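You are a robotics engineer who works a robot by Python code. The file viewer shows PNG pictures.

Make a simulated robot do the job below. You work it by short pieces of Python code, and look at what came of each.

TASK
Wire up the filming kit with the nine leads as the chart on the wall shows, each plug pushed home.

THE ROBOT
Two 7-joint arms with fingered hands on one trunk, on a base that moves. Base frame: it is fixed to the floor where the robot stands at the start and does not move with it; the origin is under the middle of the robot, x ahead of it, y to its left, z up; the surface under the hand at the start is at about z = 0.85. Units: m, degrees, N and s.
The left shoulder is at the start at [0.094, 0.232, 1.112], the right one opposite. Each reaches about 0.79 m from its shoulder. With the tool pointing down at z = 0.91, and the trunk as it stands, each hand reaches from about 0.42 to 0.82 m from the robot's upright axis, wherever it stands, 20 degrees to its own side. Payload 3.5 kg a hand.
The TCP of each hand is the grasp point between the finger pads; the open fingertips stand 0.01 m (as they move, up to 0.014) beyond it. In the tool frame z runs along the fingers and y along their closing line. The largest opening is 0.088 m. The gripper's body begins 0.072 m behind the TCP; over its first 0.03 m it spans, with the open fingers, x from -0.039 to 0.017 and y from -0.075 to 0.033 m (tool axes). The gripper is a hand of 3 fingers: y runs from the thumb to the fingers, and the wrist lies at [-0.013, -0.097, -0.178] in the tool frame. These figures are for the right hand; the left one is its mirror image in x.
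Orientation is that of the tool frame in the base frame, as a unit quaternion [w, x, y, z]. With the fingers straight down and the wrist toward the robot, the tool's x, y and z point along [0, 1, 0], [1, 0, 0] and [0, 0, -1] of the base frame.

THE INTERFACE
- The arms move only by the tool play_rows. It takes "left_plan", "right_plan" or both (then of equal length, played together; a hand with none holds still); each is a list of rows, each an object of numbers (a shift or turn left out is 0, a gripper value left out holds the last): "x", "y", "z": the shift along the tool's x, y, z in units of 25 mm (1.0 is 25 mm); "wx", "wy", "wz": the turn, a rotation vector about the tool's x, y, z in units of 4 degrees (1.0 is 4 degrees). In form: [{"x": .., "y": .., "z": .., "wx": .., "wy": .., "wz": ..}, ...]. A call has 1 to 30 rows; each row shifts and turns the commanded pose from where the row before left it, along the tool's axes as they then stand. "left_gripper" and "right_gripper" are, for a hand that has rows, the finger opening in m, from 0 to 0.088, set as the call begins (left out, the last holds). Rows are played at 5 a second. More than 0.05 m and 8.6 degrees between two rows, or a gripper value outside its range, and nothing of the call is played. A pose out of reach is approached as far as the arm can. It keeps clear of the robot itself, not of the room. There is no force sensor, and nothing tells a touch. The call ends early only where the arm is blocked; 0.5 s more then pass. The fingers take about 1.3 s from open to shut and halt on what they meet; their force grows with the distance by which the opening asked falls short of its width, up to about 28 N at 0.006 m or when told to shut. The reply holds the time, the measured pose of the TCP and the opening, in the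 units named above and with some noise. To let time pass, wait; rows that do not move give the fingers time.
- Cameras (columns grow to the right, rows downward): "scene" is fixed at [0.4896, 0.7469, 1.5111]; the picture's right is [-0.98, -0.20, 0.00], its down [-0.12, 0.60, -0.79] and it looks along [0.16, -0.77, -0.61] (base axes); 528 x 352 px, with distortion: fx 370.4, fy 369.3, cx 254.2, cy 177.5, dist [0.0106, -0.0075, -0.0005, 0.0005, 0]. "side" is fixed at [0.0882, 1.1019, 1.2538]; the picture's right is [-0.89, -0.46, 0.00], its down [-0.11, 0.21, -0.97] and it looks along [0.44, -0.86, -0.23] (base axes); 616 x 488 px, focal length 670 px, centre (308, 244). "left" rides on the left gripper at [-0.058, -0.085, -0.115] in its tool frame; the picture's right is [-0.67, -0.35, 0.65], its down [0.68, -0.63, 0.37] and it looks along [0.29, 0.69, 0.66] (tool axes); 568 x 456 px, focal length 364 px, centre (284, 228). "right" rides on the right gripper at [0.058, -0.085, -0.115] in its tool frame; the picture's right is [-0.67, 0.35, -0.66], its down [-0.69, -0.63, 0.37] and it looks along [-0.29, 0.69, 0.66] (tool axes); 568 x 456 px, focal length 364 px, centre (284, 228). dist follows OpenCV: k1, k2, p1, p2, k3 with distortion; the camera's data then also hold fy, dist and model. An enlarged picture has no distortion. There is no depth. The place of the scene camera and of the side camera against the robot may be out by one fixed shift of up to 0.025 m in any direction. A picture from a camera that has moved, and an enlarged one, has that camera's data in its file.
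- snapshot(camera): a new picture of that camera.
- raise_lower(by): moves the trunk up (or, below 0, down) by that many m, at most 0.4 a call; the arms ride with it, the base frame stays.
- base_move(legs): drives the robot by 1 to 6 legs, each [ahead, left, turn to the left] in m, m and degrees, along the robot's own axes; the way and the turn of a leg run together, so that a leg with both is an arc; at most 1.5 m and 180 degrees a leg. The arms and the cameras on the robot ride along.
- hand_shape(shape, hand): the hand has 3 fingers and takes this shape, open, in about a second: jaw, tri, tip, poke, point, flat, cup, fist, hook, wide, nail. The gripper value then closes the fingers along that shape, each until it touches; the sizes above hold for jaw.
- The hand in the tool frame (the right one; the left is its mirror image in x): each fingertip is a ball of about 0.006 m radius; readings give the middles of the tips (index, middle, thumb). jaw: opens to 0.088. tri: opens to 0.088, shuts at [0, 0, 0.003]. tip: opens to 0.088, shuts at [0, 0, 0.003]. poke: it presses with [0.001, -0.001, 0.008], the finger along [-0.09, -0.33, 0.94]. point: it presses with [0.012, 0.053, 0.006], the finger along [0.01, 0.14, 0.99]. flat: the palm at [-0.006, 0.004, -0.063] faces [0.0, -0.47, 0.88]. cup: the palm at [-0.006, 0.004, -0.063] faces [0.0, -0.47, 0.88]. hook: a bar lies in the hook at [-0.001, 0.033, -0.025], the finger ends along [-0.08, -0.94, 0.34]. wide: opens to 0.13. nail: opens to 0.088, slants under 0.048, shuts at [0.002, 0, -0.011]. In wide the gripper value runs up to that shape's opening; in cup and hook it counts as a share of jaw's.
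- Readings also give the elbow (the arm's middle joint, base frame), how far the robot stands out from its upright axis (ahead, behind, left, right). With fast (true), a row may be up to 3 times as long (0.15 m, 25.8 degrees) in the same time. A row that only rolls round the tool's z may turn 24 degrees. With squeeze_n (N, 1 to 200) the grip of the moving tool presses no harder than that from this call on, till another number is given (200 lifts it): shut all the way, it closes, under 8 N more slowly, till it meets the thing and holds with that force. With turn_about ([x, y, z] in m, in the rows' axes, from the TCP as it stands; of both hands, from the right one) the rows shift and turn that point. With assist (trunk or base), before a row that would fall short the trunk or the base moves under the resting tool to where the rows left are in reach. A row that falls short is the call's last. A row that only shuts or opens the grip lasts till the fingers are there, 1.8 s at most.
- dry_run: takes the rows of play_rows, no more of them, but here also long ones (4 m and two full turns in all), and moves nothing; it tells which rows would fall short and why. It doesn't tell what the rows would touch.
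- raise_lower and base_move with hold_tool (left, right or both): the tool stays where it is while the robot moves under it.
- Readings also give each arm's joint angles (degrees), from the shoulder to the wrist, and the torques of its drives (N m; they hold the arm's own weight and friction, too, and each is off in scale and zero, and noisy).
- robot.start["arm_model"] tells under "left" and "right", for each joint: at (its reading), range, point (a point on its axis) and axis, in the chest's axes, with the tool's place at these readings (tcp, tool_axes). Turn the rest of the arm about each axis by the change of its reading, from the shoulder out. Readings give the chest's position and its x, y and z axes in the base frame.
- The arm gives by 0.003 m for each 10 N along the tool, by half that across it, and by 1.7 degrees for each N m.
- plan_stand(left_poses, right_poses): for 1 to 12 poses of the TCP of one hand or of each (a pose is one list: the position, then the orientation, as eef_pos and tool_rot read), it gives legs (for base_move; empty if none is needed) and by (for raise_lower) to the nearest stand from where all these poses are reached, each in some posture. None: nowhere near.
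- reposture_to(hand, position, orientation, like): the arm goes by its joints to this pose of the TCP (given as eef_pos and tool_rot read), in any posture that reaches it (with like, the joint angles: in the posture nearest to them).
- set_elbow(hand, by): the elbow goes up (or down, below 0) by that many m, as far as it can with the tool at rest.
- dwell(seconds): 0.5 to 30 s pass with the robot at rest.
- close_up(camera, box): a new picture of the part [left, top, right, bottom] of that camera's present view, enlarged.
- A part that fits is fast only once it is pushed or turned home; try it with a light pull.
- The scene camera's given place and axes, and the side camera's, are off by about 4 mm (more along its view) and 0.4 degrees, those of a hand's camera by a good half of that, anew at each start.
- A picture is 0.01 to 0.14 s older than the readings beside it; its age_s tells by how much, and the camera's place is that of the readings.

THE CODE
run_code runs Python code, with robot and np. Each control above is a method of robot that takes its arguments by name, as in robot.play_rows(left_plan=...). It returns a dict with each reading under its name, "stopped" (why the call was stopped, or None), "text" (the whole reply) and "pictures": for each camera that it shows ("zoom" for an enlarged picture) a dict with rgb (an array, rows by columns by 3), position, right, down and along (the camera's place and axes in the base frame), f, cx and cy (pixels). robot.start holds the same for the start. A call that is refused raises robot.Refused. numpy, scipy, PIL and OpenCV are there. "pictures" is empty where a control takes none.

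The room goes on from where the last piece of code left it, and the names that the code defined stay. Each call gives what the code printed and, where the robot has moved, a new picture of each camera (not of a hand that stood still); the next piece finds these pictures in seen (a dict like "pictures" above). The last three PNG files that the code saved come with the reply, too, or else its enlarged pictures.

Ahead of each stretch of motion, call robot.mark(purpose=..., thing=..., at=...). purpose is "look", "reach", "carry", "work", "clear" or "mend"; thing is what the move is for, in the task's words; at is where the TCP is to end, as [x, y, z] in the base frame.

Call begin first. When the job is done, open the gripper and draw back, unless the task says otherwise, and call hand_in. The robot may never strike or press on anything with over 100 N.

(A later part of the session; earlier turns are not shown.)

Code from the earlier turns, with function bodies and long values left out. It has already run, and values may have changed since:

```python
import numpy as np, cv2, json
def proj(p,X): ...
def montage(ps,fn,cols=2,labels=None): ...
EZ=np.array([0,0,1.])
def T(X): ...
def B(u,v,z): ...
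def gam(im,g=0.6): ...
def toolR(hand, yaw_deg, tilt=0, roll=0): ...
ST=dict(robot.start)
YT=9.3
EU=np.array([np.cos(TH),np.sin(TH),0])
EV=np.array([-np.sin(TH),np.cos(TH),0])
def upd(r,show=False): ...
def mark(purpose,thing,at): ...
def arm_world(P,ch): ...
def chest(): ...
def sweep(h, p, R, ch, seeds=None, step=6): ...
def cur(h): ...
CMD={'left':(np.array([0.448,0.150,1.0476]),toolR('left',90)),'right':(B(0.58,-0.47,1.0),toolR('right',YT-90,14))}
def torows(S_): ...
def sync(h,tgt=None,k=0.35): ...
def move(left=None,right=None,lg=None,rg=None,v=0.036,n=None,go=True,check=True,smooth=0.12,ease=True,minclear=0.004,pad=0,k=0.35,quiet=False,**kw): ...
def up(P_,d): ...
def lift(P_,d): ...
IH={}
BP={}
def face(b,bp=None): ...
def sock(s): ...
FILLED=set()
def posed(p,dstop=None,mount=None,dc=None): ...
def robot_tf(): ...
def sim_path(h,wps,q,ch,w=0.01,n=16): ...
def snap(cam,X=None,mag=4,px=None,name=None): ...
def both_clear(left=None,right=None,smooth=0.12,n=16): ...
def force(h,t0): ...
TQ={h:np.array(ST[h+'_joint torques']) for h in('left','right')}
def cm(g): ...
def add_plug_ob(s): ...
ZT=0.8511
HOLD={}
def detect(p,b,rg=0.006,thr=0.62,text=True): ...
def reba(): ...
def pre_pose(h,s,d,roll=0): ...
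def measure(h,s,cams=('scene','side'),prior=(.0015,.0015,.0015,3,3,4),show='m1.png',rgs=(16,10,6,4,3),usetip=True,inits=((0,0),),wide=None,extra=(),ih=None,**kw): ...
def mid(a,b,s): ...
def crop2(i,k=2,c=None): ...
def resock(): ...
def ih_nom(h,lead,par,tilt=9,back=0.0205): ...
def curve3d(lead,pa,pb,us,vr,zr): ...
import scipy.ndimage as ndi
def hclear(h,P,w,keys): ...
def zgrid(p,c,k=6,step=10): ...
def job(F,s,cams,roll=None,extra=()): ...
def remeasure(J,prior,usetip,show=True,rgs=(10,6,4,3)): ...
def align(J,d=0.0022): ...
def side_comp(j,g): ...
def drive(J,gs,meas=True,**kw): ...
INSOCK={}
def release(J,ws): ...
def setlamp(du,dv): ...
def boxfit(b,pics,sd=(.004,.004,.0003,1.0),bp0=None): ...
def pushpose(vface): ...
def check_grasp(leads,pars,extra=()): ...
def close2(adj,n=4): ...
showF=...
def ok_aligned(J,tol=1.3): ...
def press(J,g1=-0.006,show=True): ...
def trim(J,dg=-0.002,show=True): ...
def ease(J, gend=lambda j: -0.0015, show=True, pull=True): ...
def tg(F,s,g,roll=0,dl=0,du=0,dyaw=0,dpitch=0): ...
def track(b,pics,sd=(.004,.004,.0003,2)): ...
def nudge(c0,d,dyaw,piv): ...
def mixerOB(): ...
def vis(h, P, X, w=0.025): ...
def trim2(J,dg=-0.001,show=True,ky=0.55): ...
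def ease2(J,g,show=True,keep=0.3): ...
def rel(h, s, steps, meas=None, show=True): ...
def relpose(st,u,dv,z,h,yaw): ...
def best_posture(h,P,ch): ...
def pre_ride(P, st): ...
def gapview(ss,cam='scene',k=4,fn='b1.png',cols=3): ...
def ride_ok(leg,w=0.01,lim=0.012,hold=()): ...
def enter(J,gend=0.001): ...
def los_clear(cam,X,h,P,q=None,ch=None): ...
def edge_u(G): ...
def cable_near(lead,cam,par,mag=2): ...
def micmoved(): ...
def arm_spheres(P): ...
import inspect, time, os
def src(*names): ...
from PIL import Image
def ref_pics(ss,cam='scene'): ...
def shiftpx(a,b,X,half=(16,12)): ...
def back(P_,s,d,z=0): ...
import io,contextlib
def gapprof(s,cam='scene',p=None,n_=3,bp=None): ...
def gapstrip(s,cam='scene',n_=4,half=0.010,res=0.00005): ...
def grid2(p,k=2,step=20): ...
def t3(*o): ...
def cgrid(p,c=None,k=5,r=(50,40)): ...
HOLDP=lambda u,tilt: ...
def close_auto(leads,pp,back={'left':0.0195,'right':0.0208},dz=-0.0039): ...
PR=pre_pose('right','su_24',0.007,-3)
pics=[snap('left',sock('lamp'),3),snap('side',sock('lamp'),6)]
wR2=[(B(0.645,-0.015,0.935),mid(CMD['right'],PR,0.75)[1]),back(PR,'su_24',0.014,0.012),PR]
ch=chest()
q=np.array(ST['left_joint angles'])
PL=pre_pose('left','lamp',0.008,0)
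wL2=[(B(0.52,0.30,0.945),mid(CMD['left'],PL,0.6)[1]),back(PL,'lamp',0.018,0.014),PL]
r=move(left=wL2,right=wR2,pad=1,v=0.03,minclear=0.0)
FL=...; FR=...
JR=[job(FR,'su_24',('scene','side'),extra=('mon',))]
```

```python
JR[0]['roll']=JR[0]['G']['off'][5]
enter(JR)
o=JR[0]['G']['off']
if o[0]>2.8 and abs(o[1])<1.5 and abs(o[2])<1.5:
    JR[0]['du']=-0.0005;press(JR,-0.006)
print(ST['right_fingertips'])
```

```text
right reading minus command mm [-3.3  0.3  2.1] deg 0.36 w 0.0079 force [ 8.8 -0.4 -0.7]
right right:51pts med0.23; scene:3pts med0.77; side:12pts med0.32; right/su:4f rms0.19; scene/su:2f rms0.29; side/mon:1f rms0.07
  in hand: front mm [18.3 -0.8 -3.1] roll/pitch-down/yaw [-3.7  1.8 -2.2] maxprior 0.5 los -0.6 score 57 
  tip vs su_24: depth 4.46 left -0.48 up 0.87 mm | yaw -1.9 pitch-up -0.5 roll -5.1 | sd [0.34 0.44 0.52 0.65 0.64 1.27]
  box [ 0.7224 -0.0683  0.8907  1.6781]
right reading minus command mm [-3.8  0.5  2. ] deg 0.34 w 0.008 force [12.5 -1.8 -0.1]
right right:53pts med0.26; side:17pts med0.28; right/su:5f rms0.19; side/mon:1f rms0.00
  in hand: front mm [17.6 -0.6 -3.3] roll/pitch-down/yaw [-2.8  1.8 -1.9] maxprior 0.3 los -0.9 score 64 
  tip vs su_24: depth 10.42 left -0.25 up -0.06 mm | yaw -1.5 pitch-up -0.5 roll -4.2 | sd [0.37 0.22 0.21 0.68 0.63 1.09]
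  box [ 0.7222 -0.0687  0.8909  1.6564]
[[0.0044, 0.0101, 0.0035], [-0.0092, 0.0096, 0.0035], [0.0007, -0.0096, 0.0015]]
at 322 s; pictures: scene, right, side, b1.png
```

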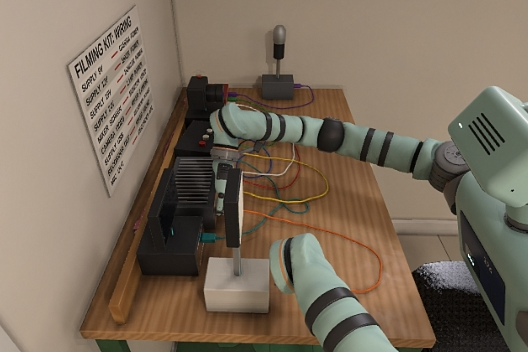

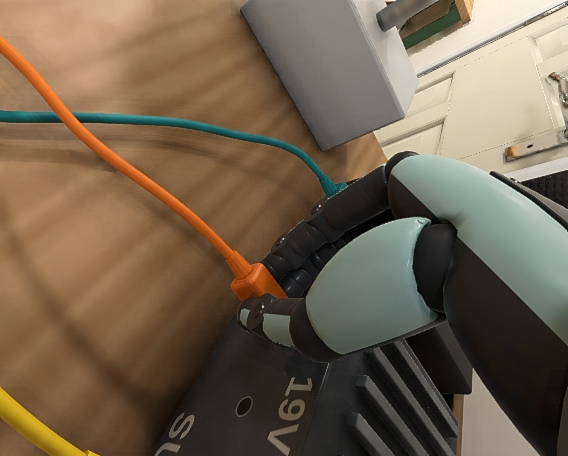

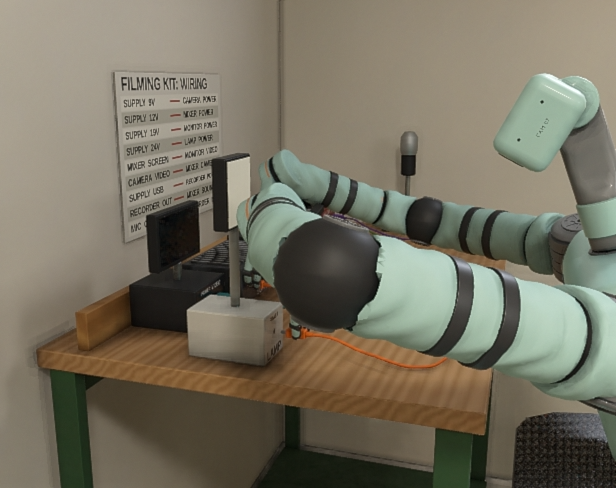

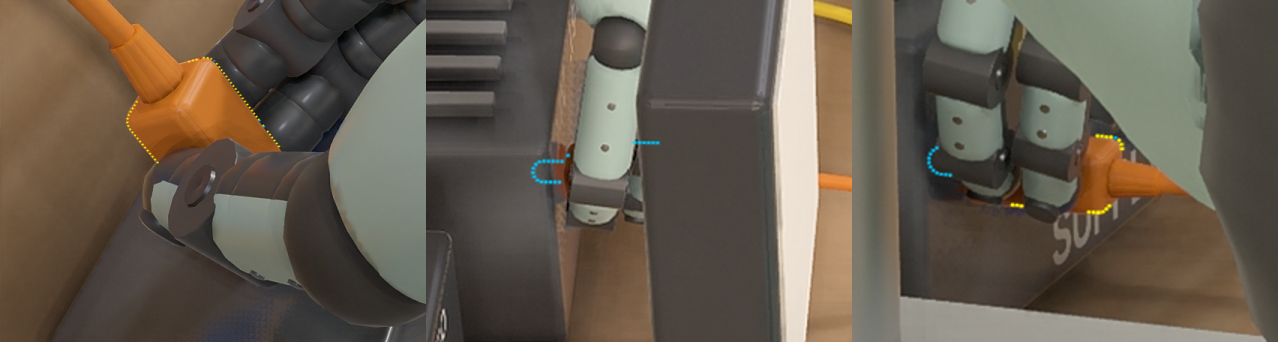

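```python
Xr=sock('su_24')-0.036*face('su')[1]
a=snap('side',Xr,6)
trim2(JR,-0.0011,show=False);b=snap('side',Xr,6);print('after push',shiftpx(a,b,Xr,(14,12)))
ease2(JR,0.0,show=False);c=snap('side',Xr,6);print('after pull',shiftpx(b,c,Xr,(14,12)))
montage([gapstrip('su_24')]+[cv2.resize(crop2(gam(x['rgb']),3),(505,400))[:,72:432] for x in(a,b,c)],'b1.png',4)
```

```text
right to [-0.0071 -0.0018 -0.0007  0.8404] shift [ 1.1 -0.9 -0.2]
right reading minus command mm [-3.4 -0.3  2.4] deg 0.46 w 0.0079 force [13.5 -3.7 -1.5]
right right:56pts med0.25; scene:1pts med0.09; side:16pts med0.44; right/su:5f rms0.15; side/mon:1f rms0.05
  in hand: front mm [17.5 -0.  -3.3] roll/pitch-down/yaw [-1.7  1.7 -1.1] maxprior 0.6 los -1.2 score 67 
  tip vs su_24: depth 10.56 left 0.02 up -0.09 mm | yaw 0.0 pitch-up -0.6 roll -3.0 | sd [0.38 0.22 0.22 0.71 0.67 1.11]
  box [ 0.723  -0.069   0.8911  1.6464]
after push [-0.71 -0.24  0.97]
right reading minus command mm [ 0.5 -0.2  1.3] deg 0.42 w 0.0076 force [-1.3 -0.1 -2. ]
right right:51pts med0.24; scene:2pts med0.05; side:9pts med0.12; right/su:4f rms0.12; side/mon:1f rms0.01
  in hand: front mm [19.3 -0.2 -2.9] roll/pitch-down/yaw [-2.4  0.8 -0.2] maxprior 0.2 los -0.9 score 57 
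  tip vs su_24: depth 10.44 left 0.09 up 0.07 mm | yaw 0.2 pitch-up 0.3 roll -3.7 | sd [0.41 0.23 0.23 0.78 0.79 1.26]
  box [ 0.7225 -0.0685  0.891   1.708 ]
after pull [-3.09  0.42  0.87]
at 323 s; pictures: scene, side, b1.png
```

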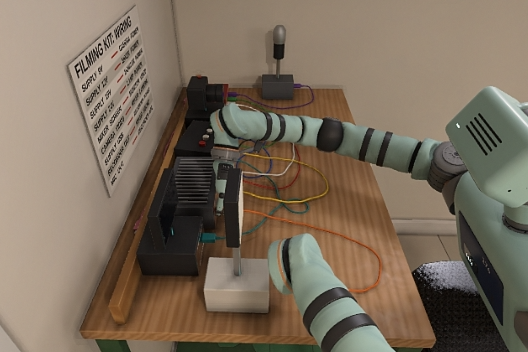

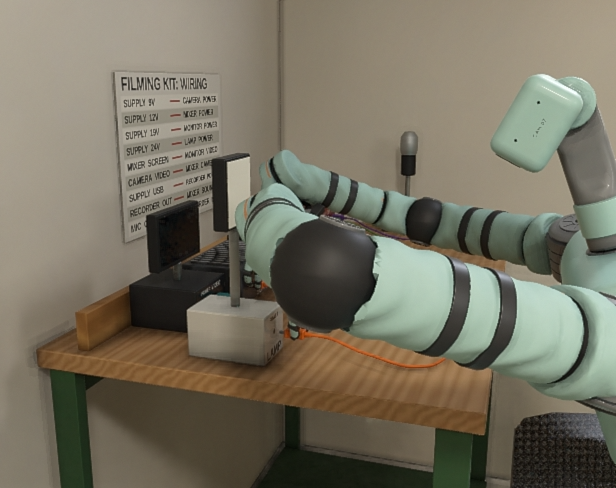

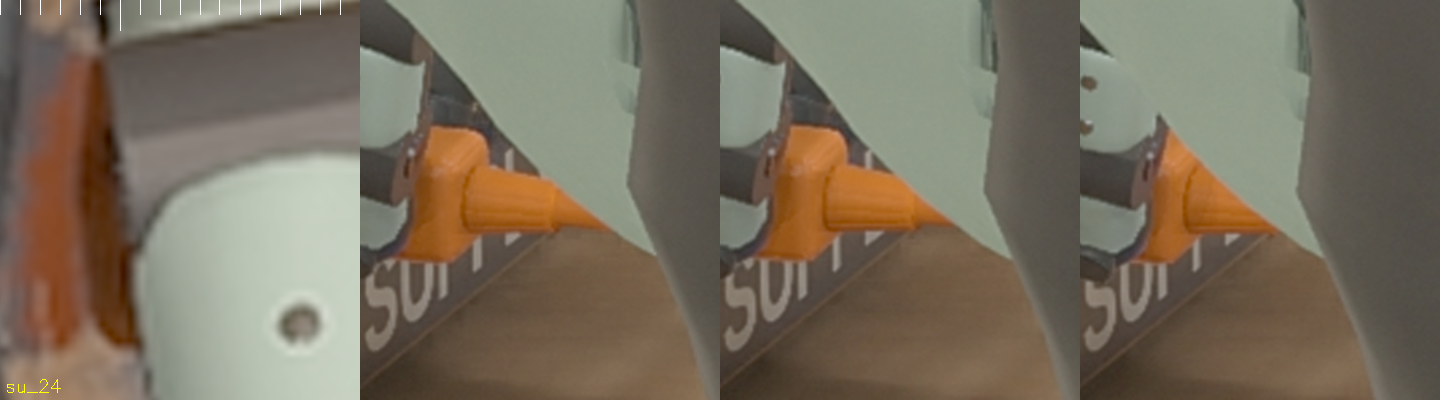

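```python
release(JR,(0.024,))
p=snap('scene',B(0.65,0.215,0.91),4);q=posed(p);im=gam(p['rgb']).copy()
for u in(0.592,0.713):
    for v in(0.178,0.253):
        uv=proj(q,B(u,v,0.924));cv2.drawMarker(im,(int(uv[0]),int(uv[1])),(255,0,0),cv2.MARKER_CROSS,9,1)
Image.fromarray(cv2.resize(im,None,fx=2,fy=2,interpolation=cv2.INTER_CUBIC)).save('b1.png')
HP=(B(0.695,0.2115,0.913),toolR('right',YT,0))
print(hclear('right',HP,0.088,['pole','panel','lamp','mon','screen','plug_mon_video']))
cR=CMD['right']
wR=[up(cR,0.03),(B(0.693,0.04,0.955),mid(cR,HP,0.5)[1]),(B(0.695,0.15,0.955),HP[1]),lift(HP,0.032)]
move(right=wR,rg=0.024,go=False);sim_path('right',[wR[1],wR[2],wR[3],HP],ST['right_joint angles'],chest(),0.088);print(both_clear(None,wR+[HP]))
```

```text
right w 0.0227 [[0.0053, 0.0181, 0.0031], [-0.0086, 0.018, 0.0019], [0.0001, -0.0191, 0.0029]] at [0.7018 0.0076 0.8936] vs cmd mm [ 0.5 -1.   1.5]
{'pole': 0.0147, 'panel': 0.0128, 'lamp': 0.003, 'mon': 0.0371, 'screen': 0.0468, 'plug_mon_video': 0.0487}
right: hand (0.0044, 'plug_su_24', 24, 1) arm (0.0302, 'panel', 12, 9) joint margin (21, 5, 3) ikerr 0.0001 end [ 120.   22.  -53.   29.  138. -104.  -21.] sw 106
9 rows; ['every row is in reach']
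  right: hand (0.0029, 'lamp', 0, 14) arm (0.0316, 'panel', 12, 14) joint margin (20, 5, 0) ikerr 0.0002 end [ 115.   23.  -54.   36.  136. -100.  -21.] sw 105
(0.089, 14)
at 325 s; pictures: scene, right, side, b1.png
```

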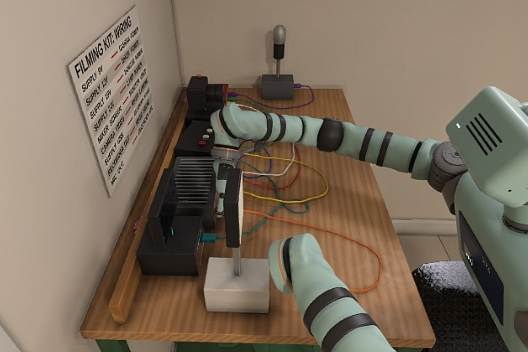

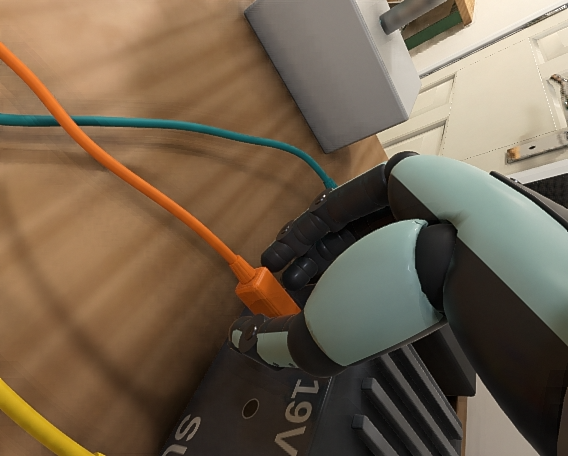

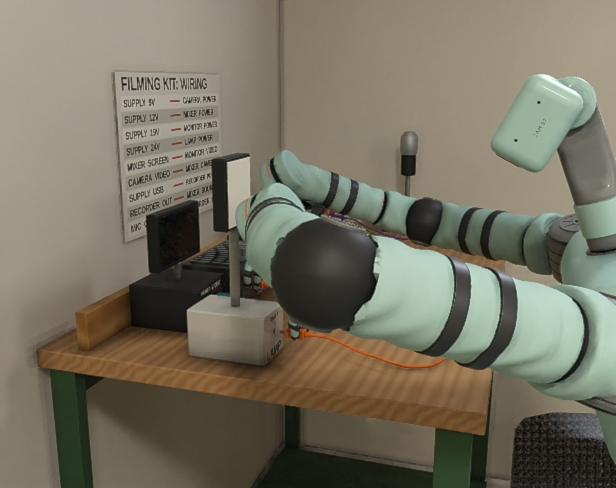

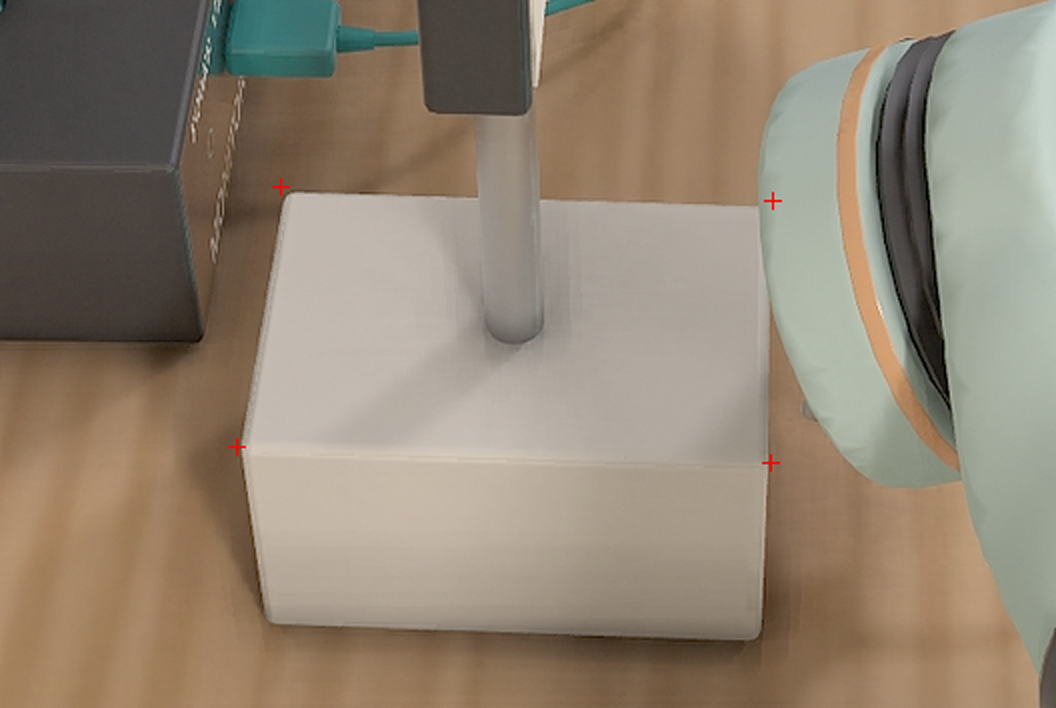

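```python
HP=(B(0.694,0.2125,0.912),toolR('right',YT,0))
wR=[up(cR,0.03),(B(0.693,0.04,0.955),mid(cR,HP,0.5)[1]),(B(0.694,0.16,0.953),HP[1]),lift(HP,0.034),lift(HP,0.018),HP]
mark('reach','lamp, to hold it still for the plug',HP[0])
r=move(right=wR,rg=0.088,v=0.026,pad=1,minclear=-0.0015,smooth=0.06)
if r:
    p=snap('scene',HP[0],4);p2=snap('side',HP[0],5);montage([cv2.resize(gam(x['rgb']),(600,440)) for x in(p,p2)],'b1.png',2);print(ST['right_fingertips'])
```

```text
right: hand (0.0016, 'lamp', 27, 13) arm (0.0299, 'panel', 12, 11) joint margin (20, 5, 4) ikerr 0.0001 end [115.  24. -54.  37. 136. -99. -21.] sw 105
13 rows; ['every row is in reach']
right at [0.6947 0.212  0.9153] err mm [ 0.7 -0.5  3.3] deg 0.27 w 0.0827 q [115.5, 23.8, -54.0, 36.5, 136.1, -99.6, -20.6] elbow [ 0.4615 -0.028   1.027 ]
[[0.0049, 0.0496, 0.0025], [-0.0094, 0.0501, 0.0034], [-0.0002, -0.0497, 0.0013]]
at 328 s; pictures: scene, right, side, b1.png
```

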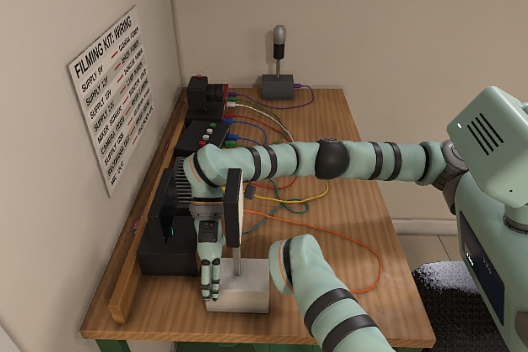

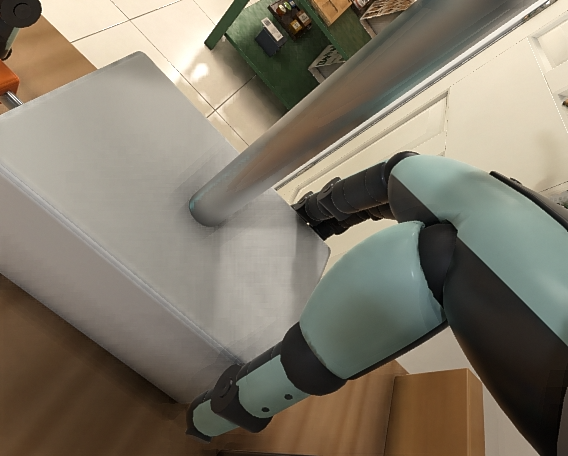

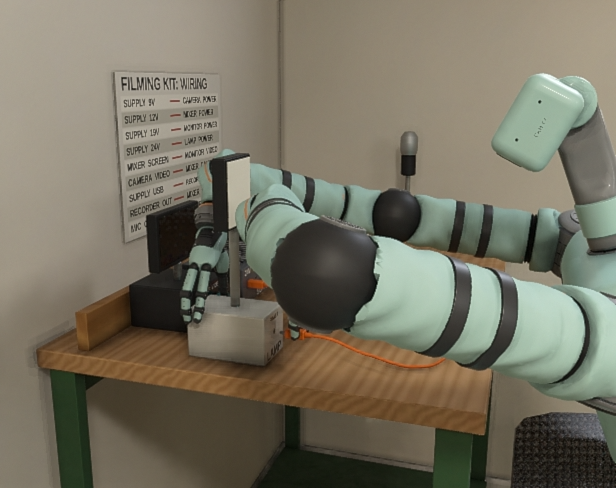

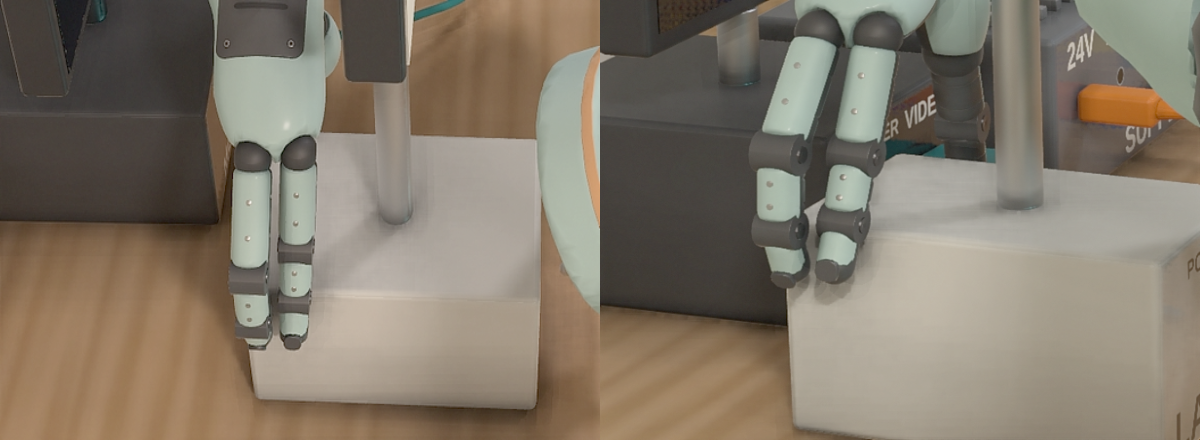

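```python
mark('work','hold the lamp still',CMD['right'][0])
P_=(CMD['right'][0]+0.0022*EV-0.002*EZ,CMD['right'][1])
upd(robot.play_rows(right_plan=torows([CMD['right'],P_])+[{}]*2,right_gripper=0.06,squeeze_n=20));CMD['right']=P_
print(ST['right_width'],ST['right_fingertips'],T(cur('right')[0]));TQ['right']=np.array(ST['right_joint torques'])
IH['left']=FL['ih']
FL=measure('left','lamp',cams=('side','right'),show=None,prior=(.002,.002,.002,4,4,6),inits=((0,0),(3,0),(-3,0),(0,5),(0,-5)));showF(FL,'b1.png');print(FL['bp'])
```

```text
0.0748 [[0.0047, 0.0464, 0.0027], [-0.0095, 0.0422, 0.0033], [0.0001, -0.0418, 0.0029]] [0.6963 0.215  0.9125]
left left:45pts med0.69; side:77pts med0.49; right:39pts med0.61; left/lamp:3f rms0.27; side/lamp:3f rms0.19
  in hand: front mm [19.4 -0.3 -4.6] roll/pitch-down/yaw [2.5 1.1 1.7] maxprior 0.6 los 0.4 score 117 [115, 107, 117, 117, 90]
  tip vs lamp: depth -8.47 left -0.61 up -0.85 mm | yaw -4.0 pitch-up -2.9 roll 2.7 | sd [0.19 0.36 0.22 0.49 0.25 0.66]
{'lamp': array([ 0.5918,  0.2149,  0.8911, -0.0631])}
at 329 s; pictures: scene, right, side, b1.png
```

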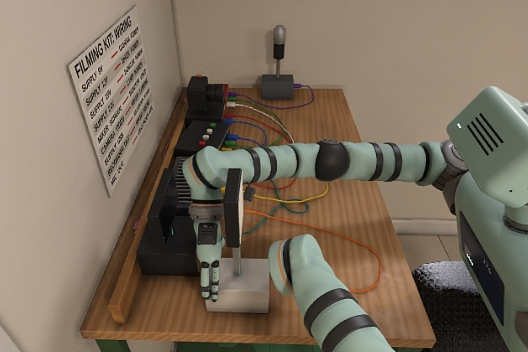

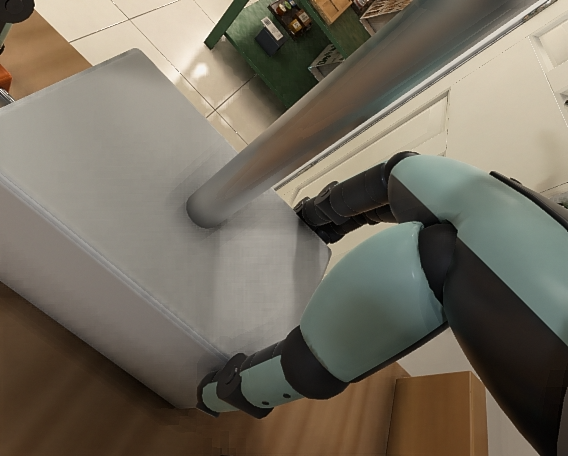

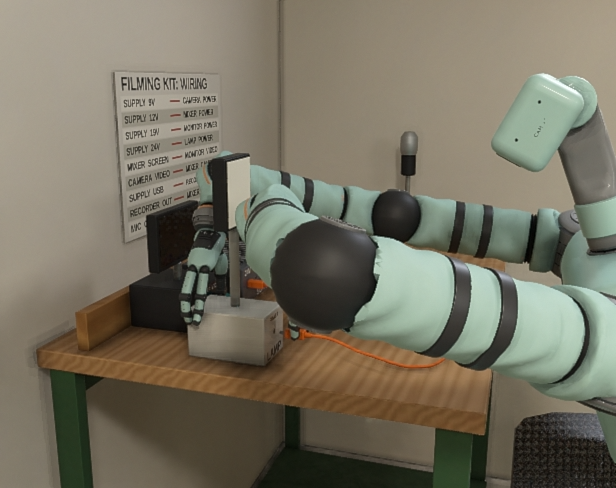

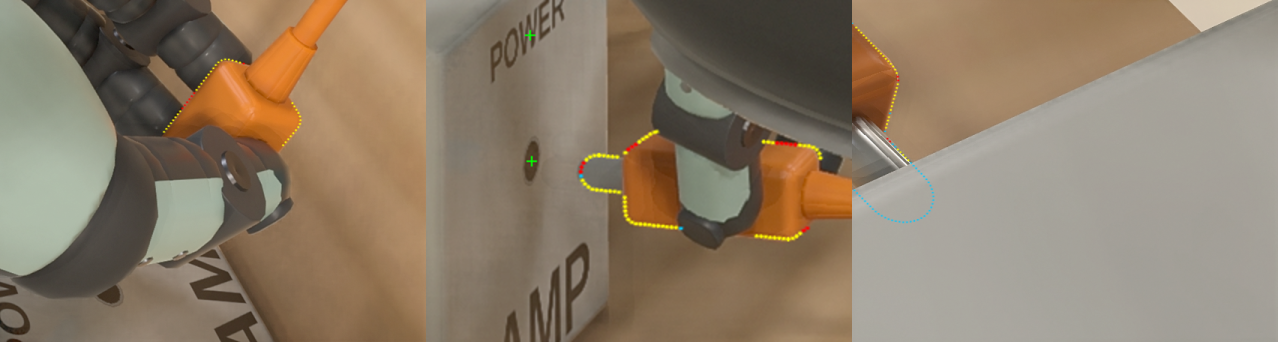

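```python
JL=[job(FL,'lamp',('side',))]
mark('carry','orange plug to LAMP POWER',tg(FL,'lamp',0.0117,JL[0]['roll'])[0])
align(JL);time.sleep(0.5);JL[0]['cams']=('side','scene');G0=JL[0]['G']
remeasure(JL,(.001,.001,.001,2,2,3),True);print(ok_aligned(JL))
Image.fromarray(gam(snap('left',sock('lamp'),4)['rgb'])).save('b2.png')
```

```text
left reading minus command mm [-1.6  0.1  1. ] deg 0.33 w 0.0079 force [ 0.   0.5 -0.1]
left left:42pts med0.50; side:75pts med0.54; left/lamp:2f rms0.17; side/lamp:3f rms0.23
  in hand: front mm [19.4 -0.4 -4.7] roll/pitch-down/yaw [2.3 1.5 1.3] maxprior 0.4 los 0.6 score 88 
  tip vs lamp: depth -2.68 left -1.04 up 0.15 mm | yaw -0.7 pitch-up -0.6 roll 2.7 | sd [0.19 0.41 0.23 0.67 0.36 0.84]
  box [ 0.5916  0.2146  0.8909 -0.0681]
left left:40pts med0.47; side:74pts med0.55; scene:42pts med0.39; left/lamp:2f rms0.16; side/lamp:3f rms0.22
  in hand: front mm [19.5 -0.6 -5. ] roll/pitch-down/yaw [2.1 1.5 1.4] maxprior 0.4 los 0.2 score 121 
  tip vs lamp: depth -2.67 left -1.11 up 0.10 mm | yaw -0.6 pitch-up -0.6 roll 2.6 | sd [0.19 0.45 0.25 0.68 0.37 0.92]
  box [ 0.5918  0.2146  0.8908 -0.0699]
True
at 330 s; pictures: scene, left, side, b1.png, b2.png
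```

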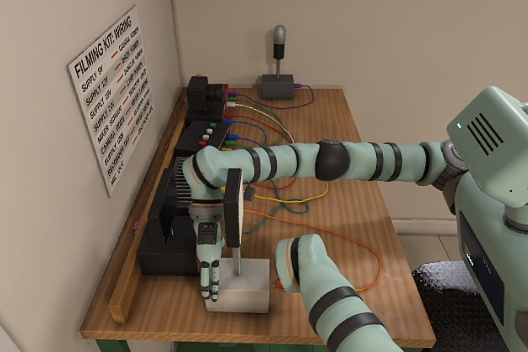

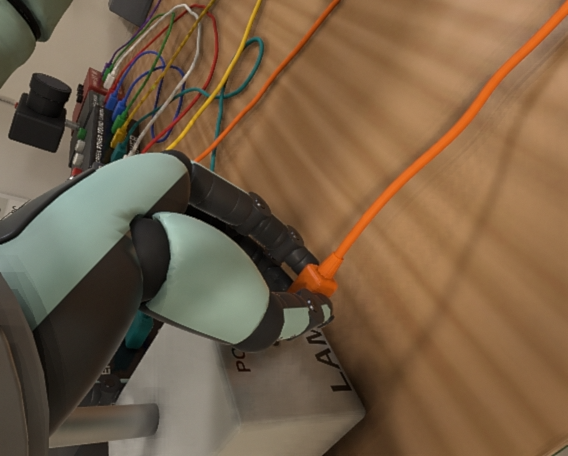

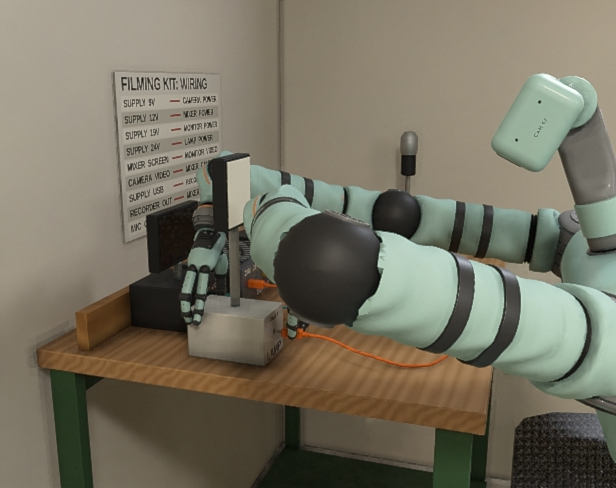

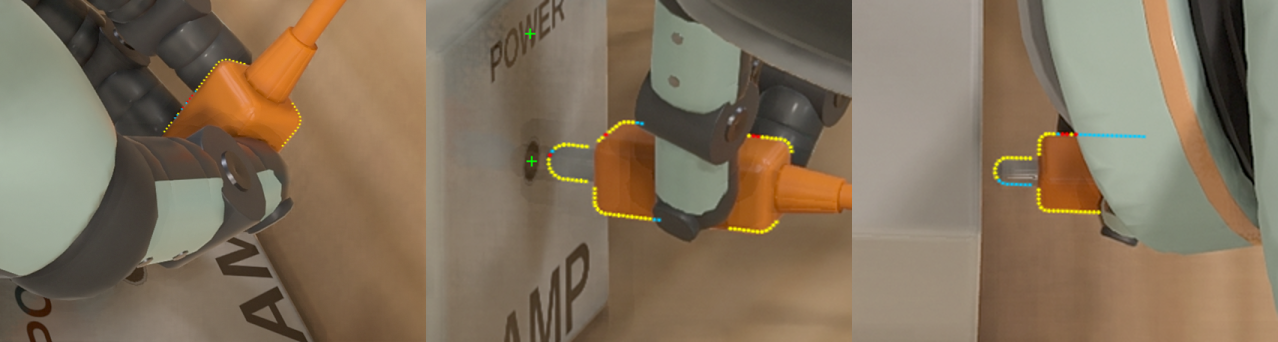

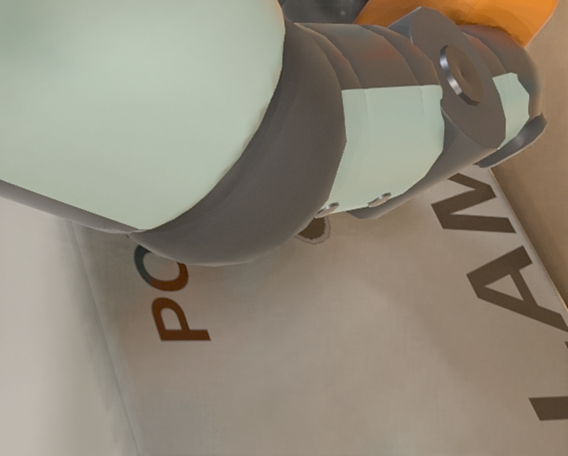

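```python
ps=[snap('scene',B(0.59,0.225,0.885),6) for _ in range(3)];q=posed(ps[0]);im=np.mean([x['rgb'].astype(float) for x in ps],0);g=im.mean(2)
def prof(pts): uv=proj(q,np.array(pts));return ndi.map_coordinates(g,[uv[:,1],uv[:,0]],order=1)
vs=np.arange(0.243,0.263,0.0001);pr_=np.mean([prof([B(u,v,ZT+0.0008) for v in vs]) for u in np.arange(0.602,0.63,0.002)],0);d=np.gradient(ndi.gaussian_filter1d(pr_,2));print('bottom left edge',vs[d.argmin()].round(4))
vs2=np.arange(0.2,0.23,0.0001);o=im[...,0]-im[...,2]
uv=lambda u:proj(q,np.array([B(u,v,0.891) for v in vs2]))
pr2=np.mean([ndi.map_coordinates(o,[uv(u)[:,1],uv(u)[:,0]],order=1) for u in(0.5845,0.5855,0.5835)],0);m=pr2<(pr2.min()+np.median(pr2))/2;print('tip v',vs2[m].min().round(4),vs2[m].max().round(4),vs2[m].mean().round(4))
vs3=np.arange(0.168,0.19,0.0001);pr3=np.mean([prof([B(u,v,0.9225) for v in vs3]) for u in np.arange(0.6,0.63,0.002)],0);d=np.gradient(ndi.gaussian_filter1d(pr3,2));print('top right edge',vs3[d.argmax()].round(4))
vs4=np.arange(0.243,0.263,0.0001);pr4=np.mean([prof([B(u,v,0.9225) for v in vs4]) for u in np.arange(0.6,0.63,0.002)],0);print(np.c_[vs4,pr4][::8].round(4).T)
```

```text
bottom left edge 0.2524
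tip v 0.2115 0.2169 0.2142
top right edge 0.1847
[[  0.243    0.2438   0.2446   0.2454   0.2462   0.247    0.2478   0.2486   0.2494   0.2502   0.251    0.2518   0.2526   0.2534   0.2542   0.255
    0.2558   0.2566   0.2574   0.2582   0.259    0.2598   0.2606   0.2614   0.2622   0.263 ]
 [119.4738 119.1379 118.6771 118.5702 118.4793 117.9345 117.9264 117.6039 117.1706 117.0844 118.2552 121.1692 122.4314 117.8427 116.4336 110.0511
  110.1473 110.0967 110.2921 110.0104 110.09   110.6746 110.6027 110.8241 111.1803 111.0307]]
at 330 s; pictures: 1925_zoom.png, 1926_zoom.png, 1927_zoom.png
```

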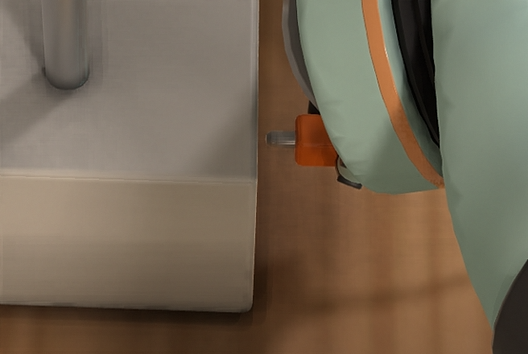

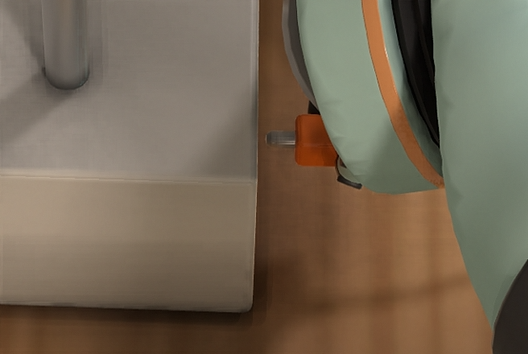

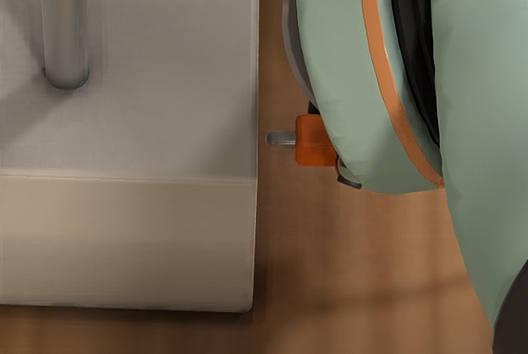

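```python
j=JL[0];j['F']=j['G'];IH['left']=j['G']['ih'];j['roll']=j['G']['off'][5]
enter(JL);print('right force',force('right',TQ['right']),ST['right_fingertips'])
```

```text
left reading minus command mm [-3.7 -0.1  0.5] deg 0.4 w 0.0081 force [ 9.5  1.3 -0.7]
left left:46pts med0.28; side:54pts med0.35; scene:28pts med0.17; left/lamp:2f rms0.18; side/lamp:2f rms0.22
  in hand: front mm [18.  -0.6 -5. ] roll/pitch-down/yaw [1.8 1.4 2.1] maxprior 0.6 los -0.1 score 100 
  tip vs lamp: depth 4.72 left -0.59 up -0.40 mm | yaw 0.5 pitch-up 0.3 roll 2.3 | sd [0.2  0.48 0.29 0.76 0.43 0.9 ]
  box [ 0.5922  0.2142  0.8906 -0.0657]
right force [-3.1 -1.2  0.5] [[0.0044, 0.0476, 0.0032], [-0.0095, 0.0422, 0.0033], [0.0001, -0.0418, 0.0029]]
at 331 s; pictures: scene, left, side, b1.png
```

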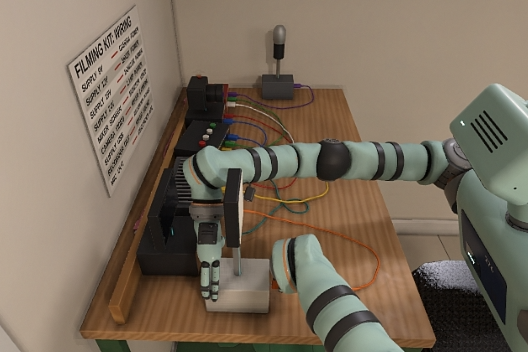

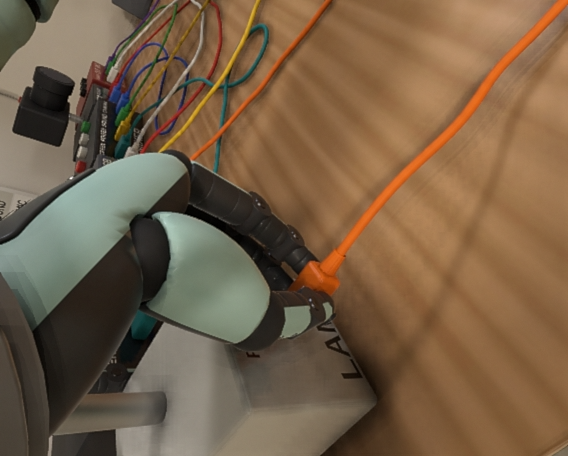

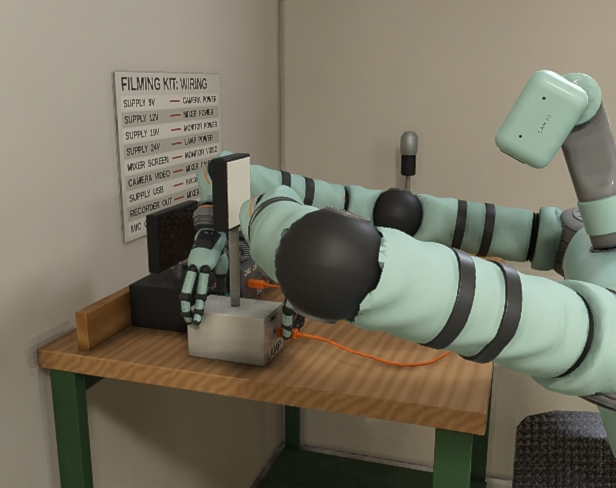

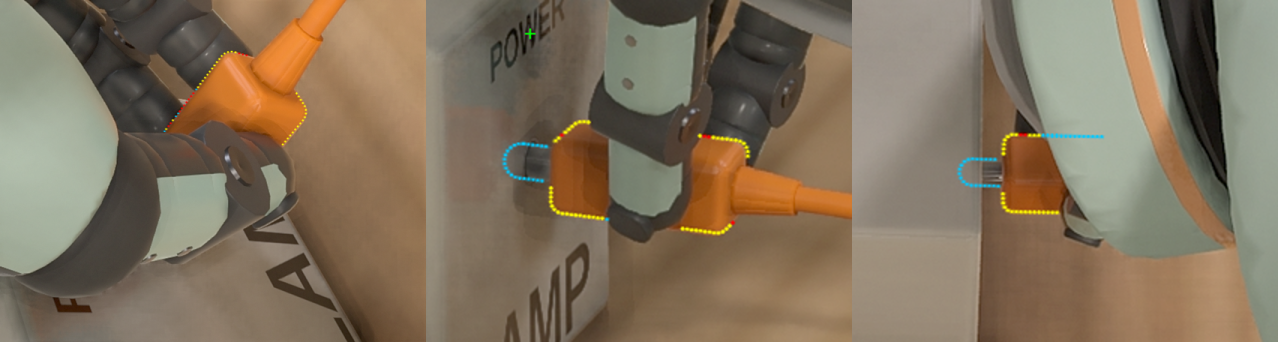

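```python
JL[0]['du']=-0.0003;JL[0]['kc']=0.2
press(JL,-0.0065);print('right force',force('right',TQ['right']),ST['left_fingertips'])
BP['lamp']=JL[0]['G']['bp']['lamp']*[1,1,0,1]+[0,0,0.891,0];montage([gapstrip('lamp'),gapstrip('lamp','side')],'b2.png',2)
```

```text
left reading minus command mm [-4.  -0.   1.3] deg 0.54 w 0.0081 force [15.6 -0.1 -1.6]
left left:52pts med0.19; side:52pts med0.45; scene:24pts med0.12; left/lamp:2f rms0.36; side/lamp:2f rms0.30
  in hand: front mm [16.5 -0.6 -5. ] roll/pitch-down/yaw [1.  2.9 1.2] maxprior 0.6 los -0.5 score 104 
  tip vs lamp: depth 9.27 left -0.16 up -0.16 mm | yaw -0.6 pitch-up -1.3 roll 1.5 | sd [0.17 0.21 0.17 0.63 0.4  0.93]
  box [ 0.5923  0.2147  0.8909 -0.0137]
right force [-4.5 -1.2  1.3] [[-0.0064, 0.0097, 0.0033], [0.008, 0.0093, 0.0031], [-0.0015, -0.0103, 0.002]]
at 332 s; pictures: scene, left, side, b1.png, b2.png
```

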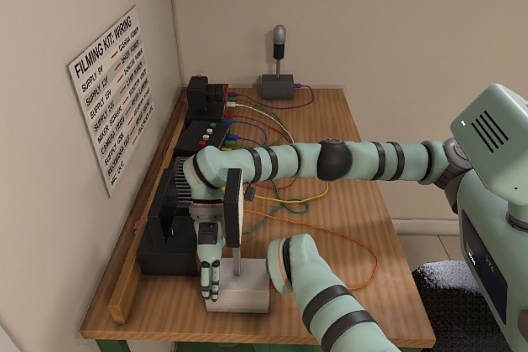

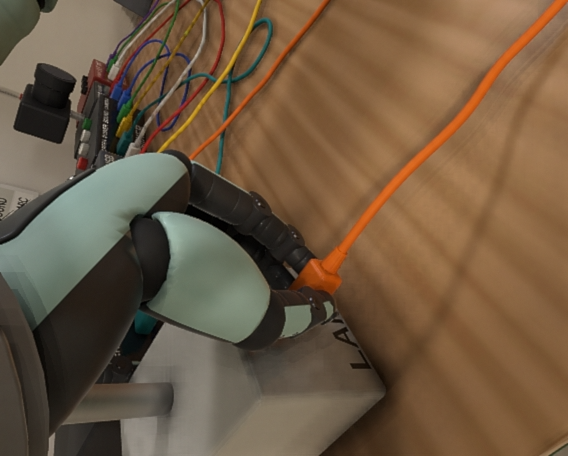

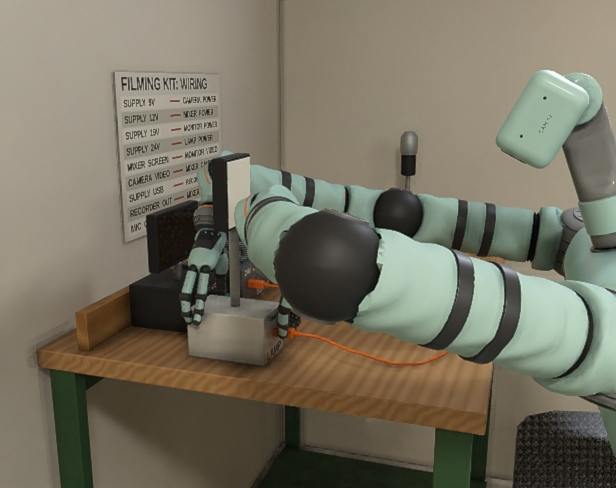

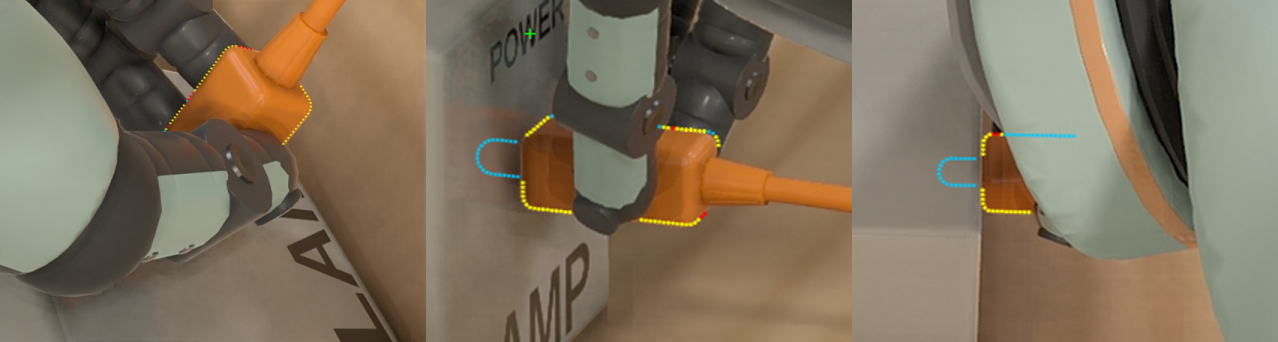

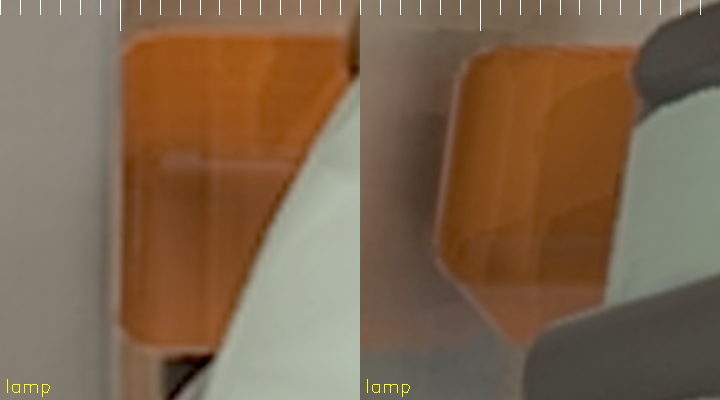

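```python
s0=gapstrip('lamp')
trim2(JL,-0.001,show=False,ky=0.8);print('right force',force('right',TQ['right']),ST['left_fingertips'])
montage([s0,gapstrip('lamp')],'b2.png',2)
```

```text
left to [-0.0075  0.001  -0.0009  0.4935] shift [ 1.  -0.1 -0.6]
left reading minus command mm [-4.5  0.3  1.6] deg 0.52 w 0.0089 force [15.7  1.1 -0.3]
left left:52pts med0.24; side:50pts med0.46; scene:23pts med0.18; left/lamp:2f rms0.35; side/lamp:2f rms0.30
  in hand: front mm [15.9 -0.9 -4.7] roll/pitch-down/yaw [0.1 3.1 0.7] maxprior 0.7 los -0.5 score 101 
  tip vs lamp: depth 9.24 left -0.14 up -0.23 mm | yaw -0.8 pitch-up -1.4 roll 0.5 | sd [0.18 0.21 0.17 0.65 0.42 0.96]
  box [0.5923 0.2143 0.8907 0.0961]
right force [-5.  -1.4  1.5] [[-0.0064, 0.0097, 0.0033], [0.0075, 0.0098, 0.0022], [-0.0015, -0.0103, 0.002]]
at 333 s; pictures: scene, side, b2.png
```

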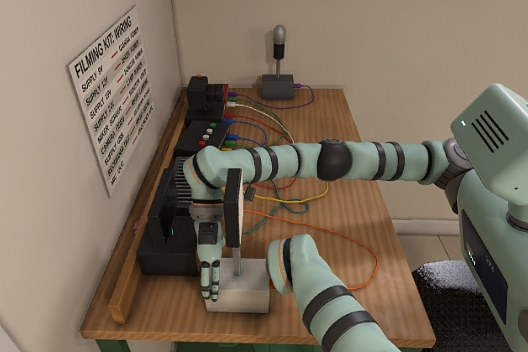

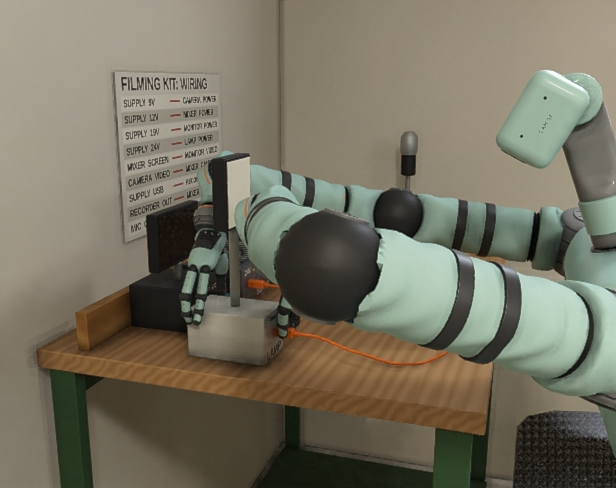

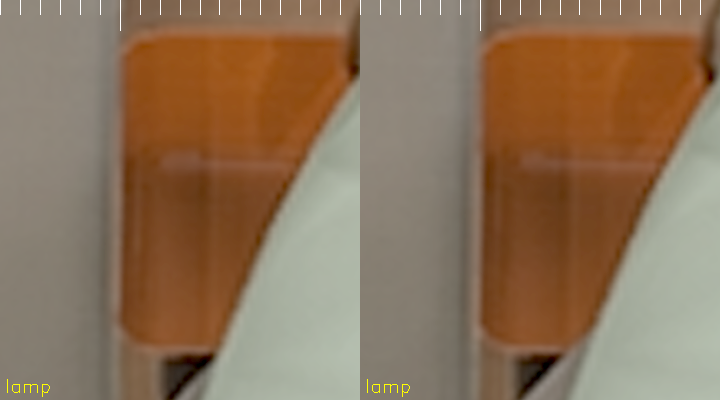

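```python
ease2(JL,-0.0002,show=False);s1=gapstrip('lamp')
if JL[0]['G']['off'][0]>9.0:
    mark('clear','orange plug in LAMP POWER, and the lamp',CMD['left'][0])
    upd(robot.play_rows(left_plan=[{}],right_plan=[{}],left_gripper=0.024,right_gripper=0.088))
    HOLD['left']=None;INSOCK.pop('left',None);FILLED.add('lamp');resock();add_plug_ob('lamp')
    for h in CMD: sync(h);print(h,ST[h+'_width'],T(CMD[h][0]))
montage([s0,s1,gapstrip('lamp')],'b2.png',3)
print(robot_tf(),ST['stands out'],{k:v for k,v in ST.items() if 'chest' in k})
```

```text
left reading minus command mm [-0.3  1.2  1.3] deg 0.16 w 0.009 force [ 2.1 -1.2 -0. ]
left left:50pts med0.29; side:53pts med0.47; scene:26pts med0.22; left/lamp:2f rms0.28; side/lamp:2f rms0.24
  in hand: front mm [18.2 -0.7 -4.7] roll/pitch-down/yaw [0.8 3.1 0.1] maxprior 0.5 los -0.6 score 105 
  tip vs lamp: depth 9.20 left -0.25 up -0.18 mm | yaw -1.1 pitch-up -1.1 roll 1.1 | sd [0.17 0.21 0.17 0.64 0.4  0.9 ]
  box [0.5921 0.2146 0.891  0.0545]
left 0.0245 [0.5738 0.2148 0.8926]
right 0.0863 [0.696  0.2137 0.9114]
(np.float64(0.018075117654984093), np.float64(0.17720826764504663), -0.3000000000000007) [0.742, 0.261, 0.453, 0.298] {'chest position': [0.0751, 0.1907, 0.9844], 'chest axes': [[0.92, 0.146, -0.3637], [-0.1571, 0.9876, -0.0009], [0.359, 0.0579, 0.9315]]}
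at 335 s; pictures: scene, right, left, side, b2.png
```

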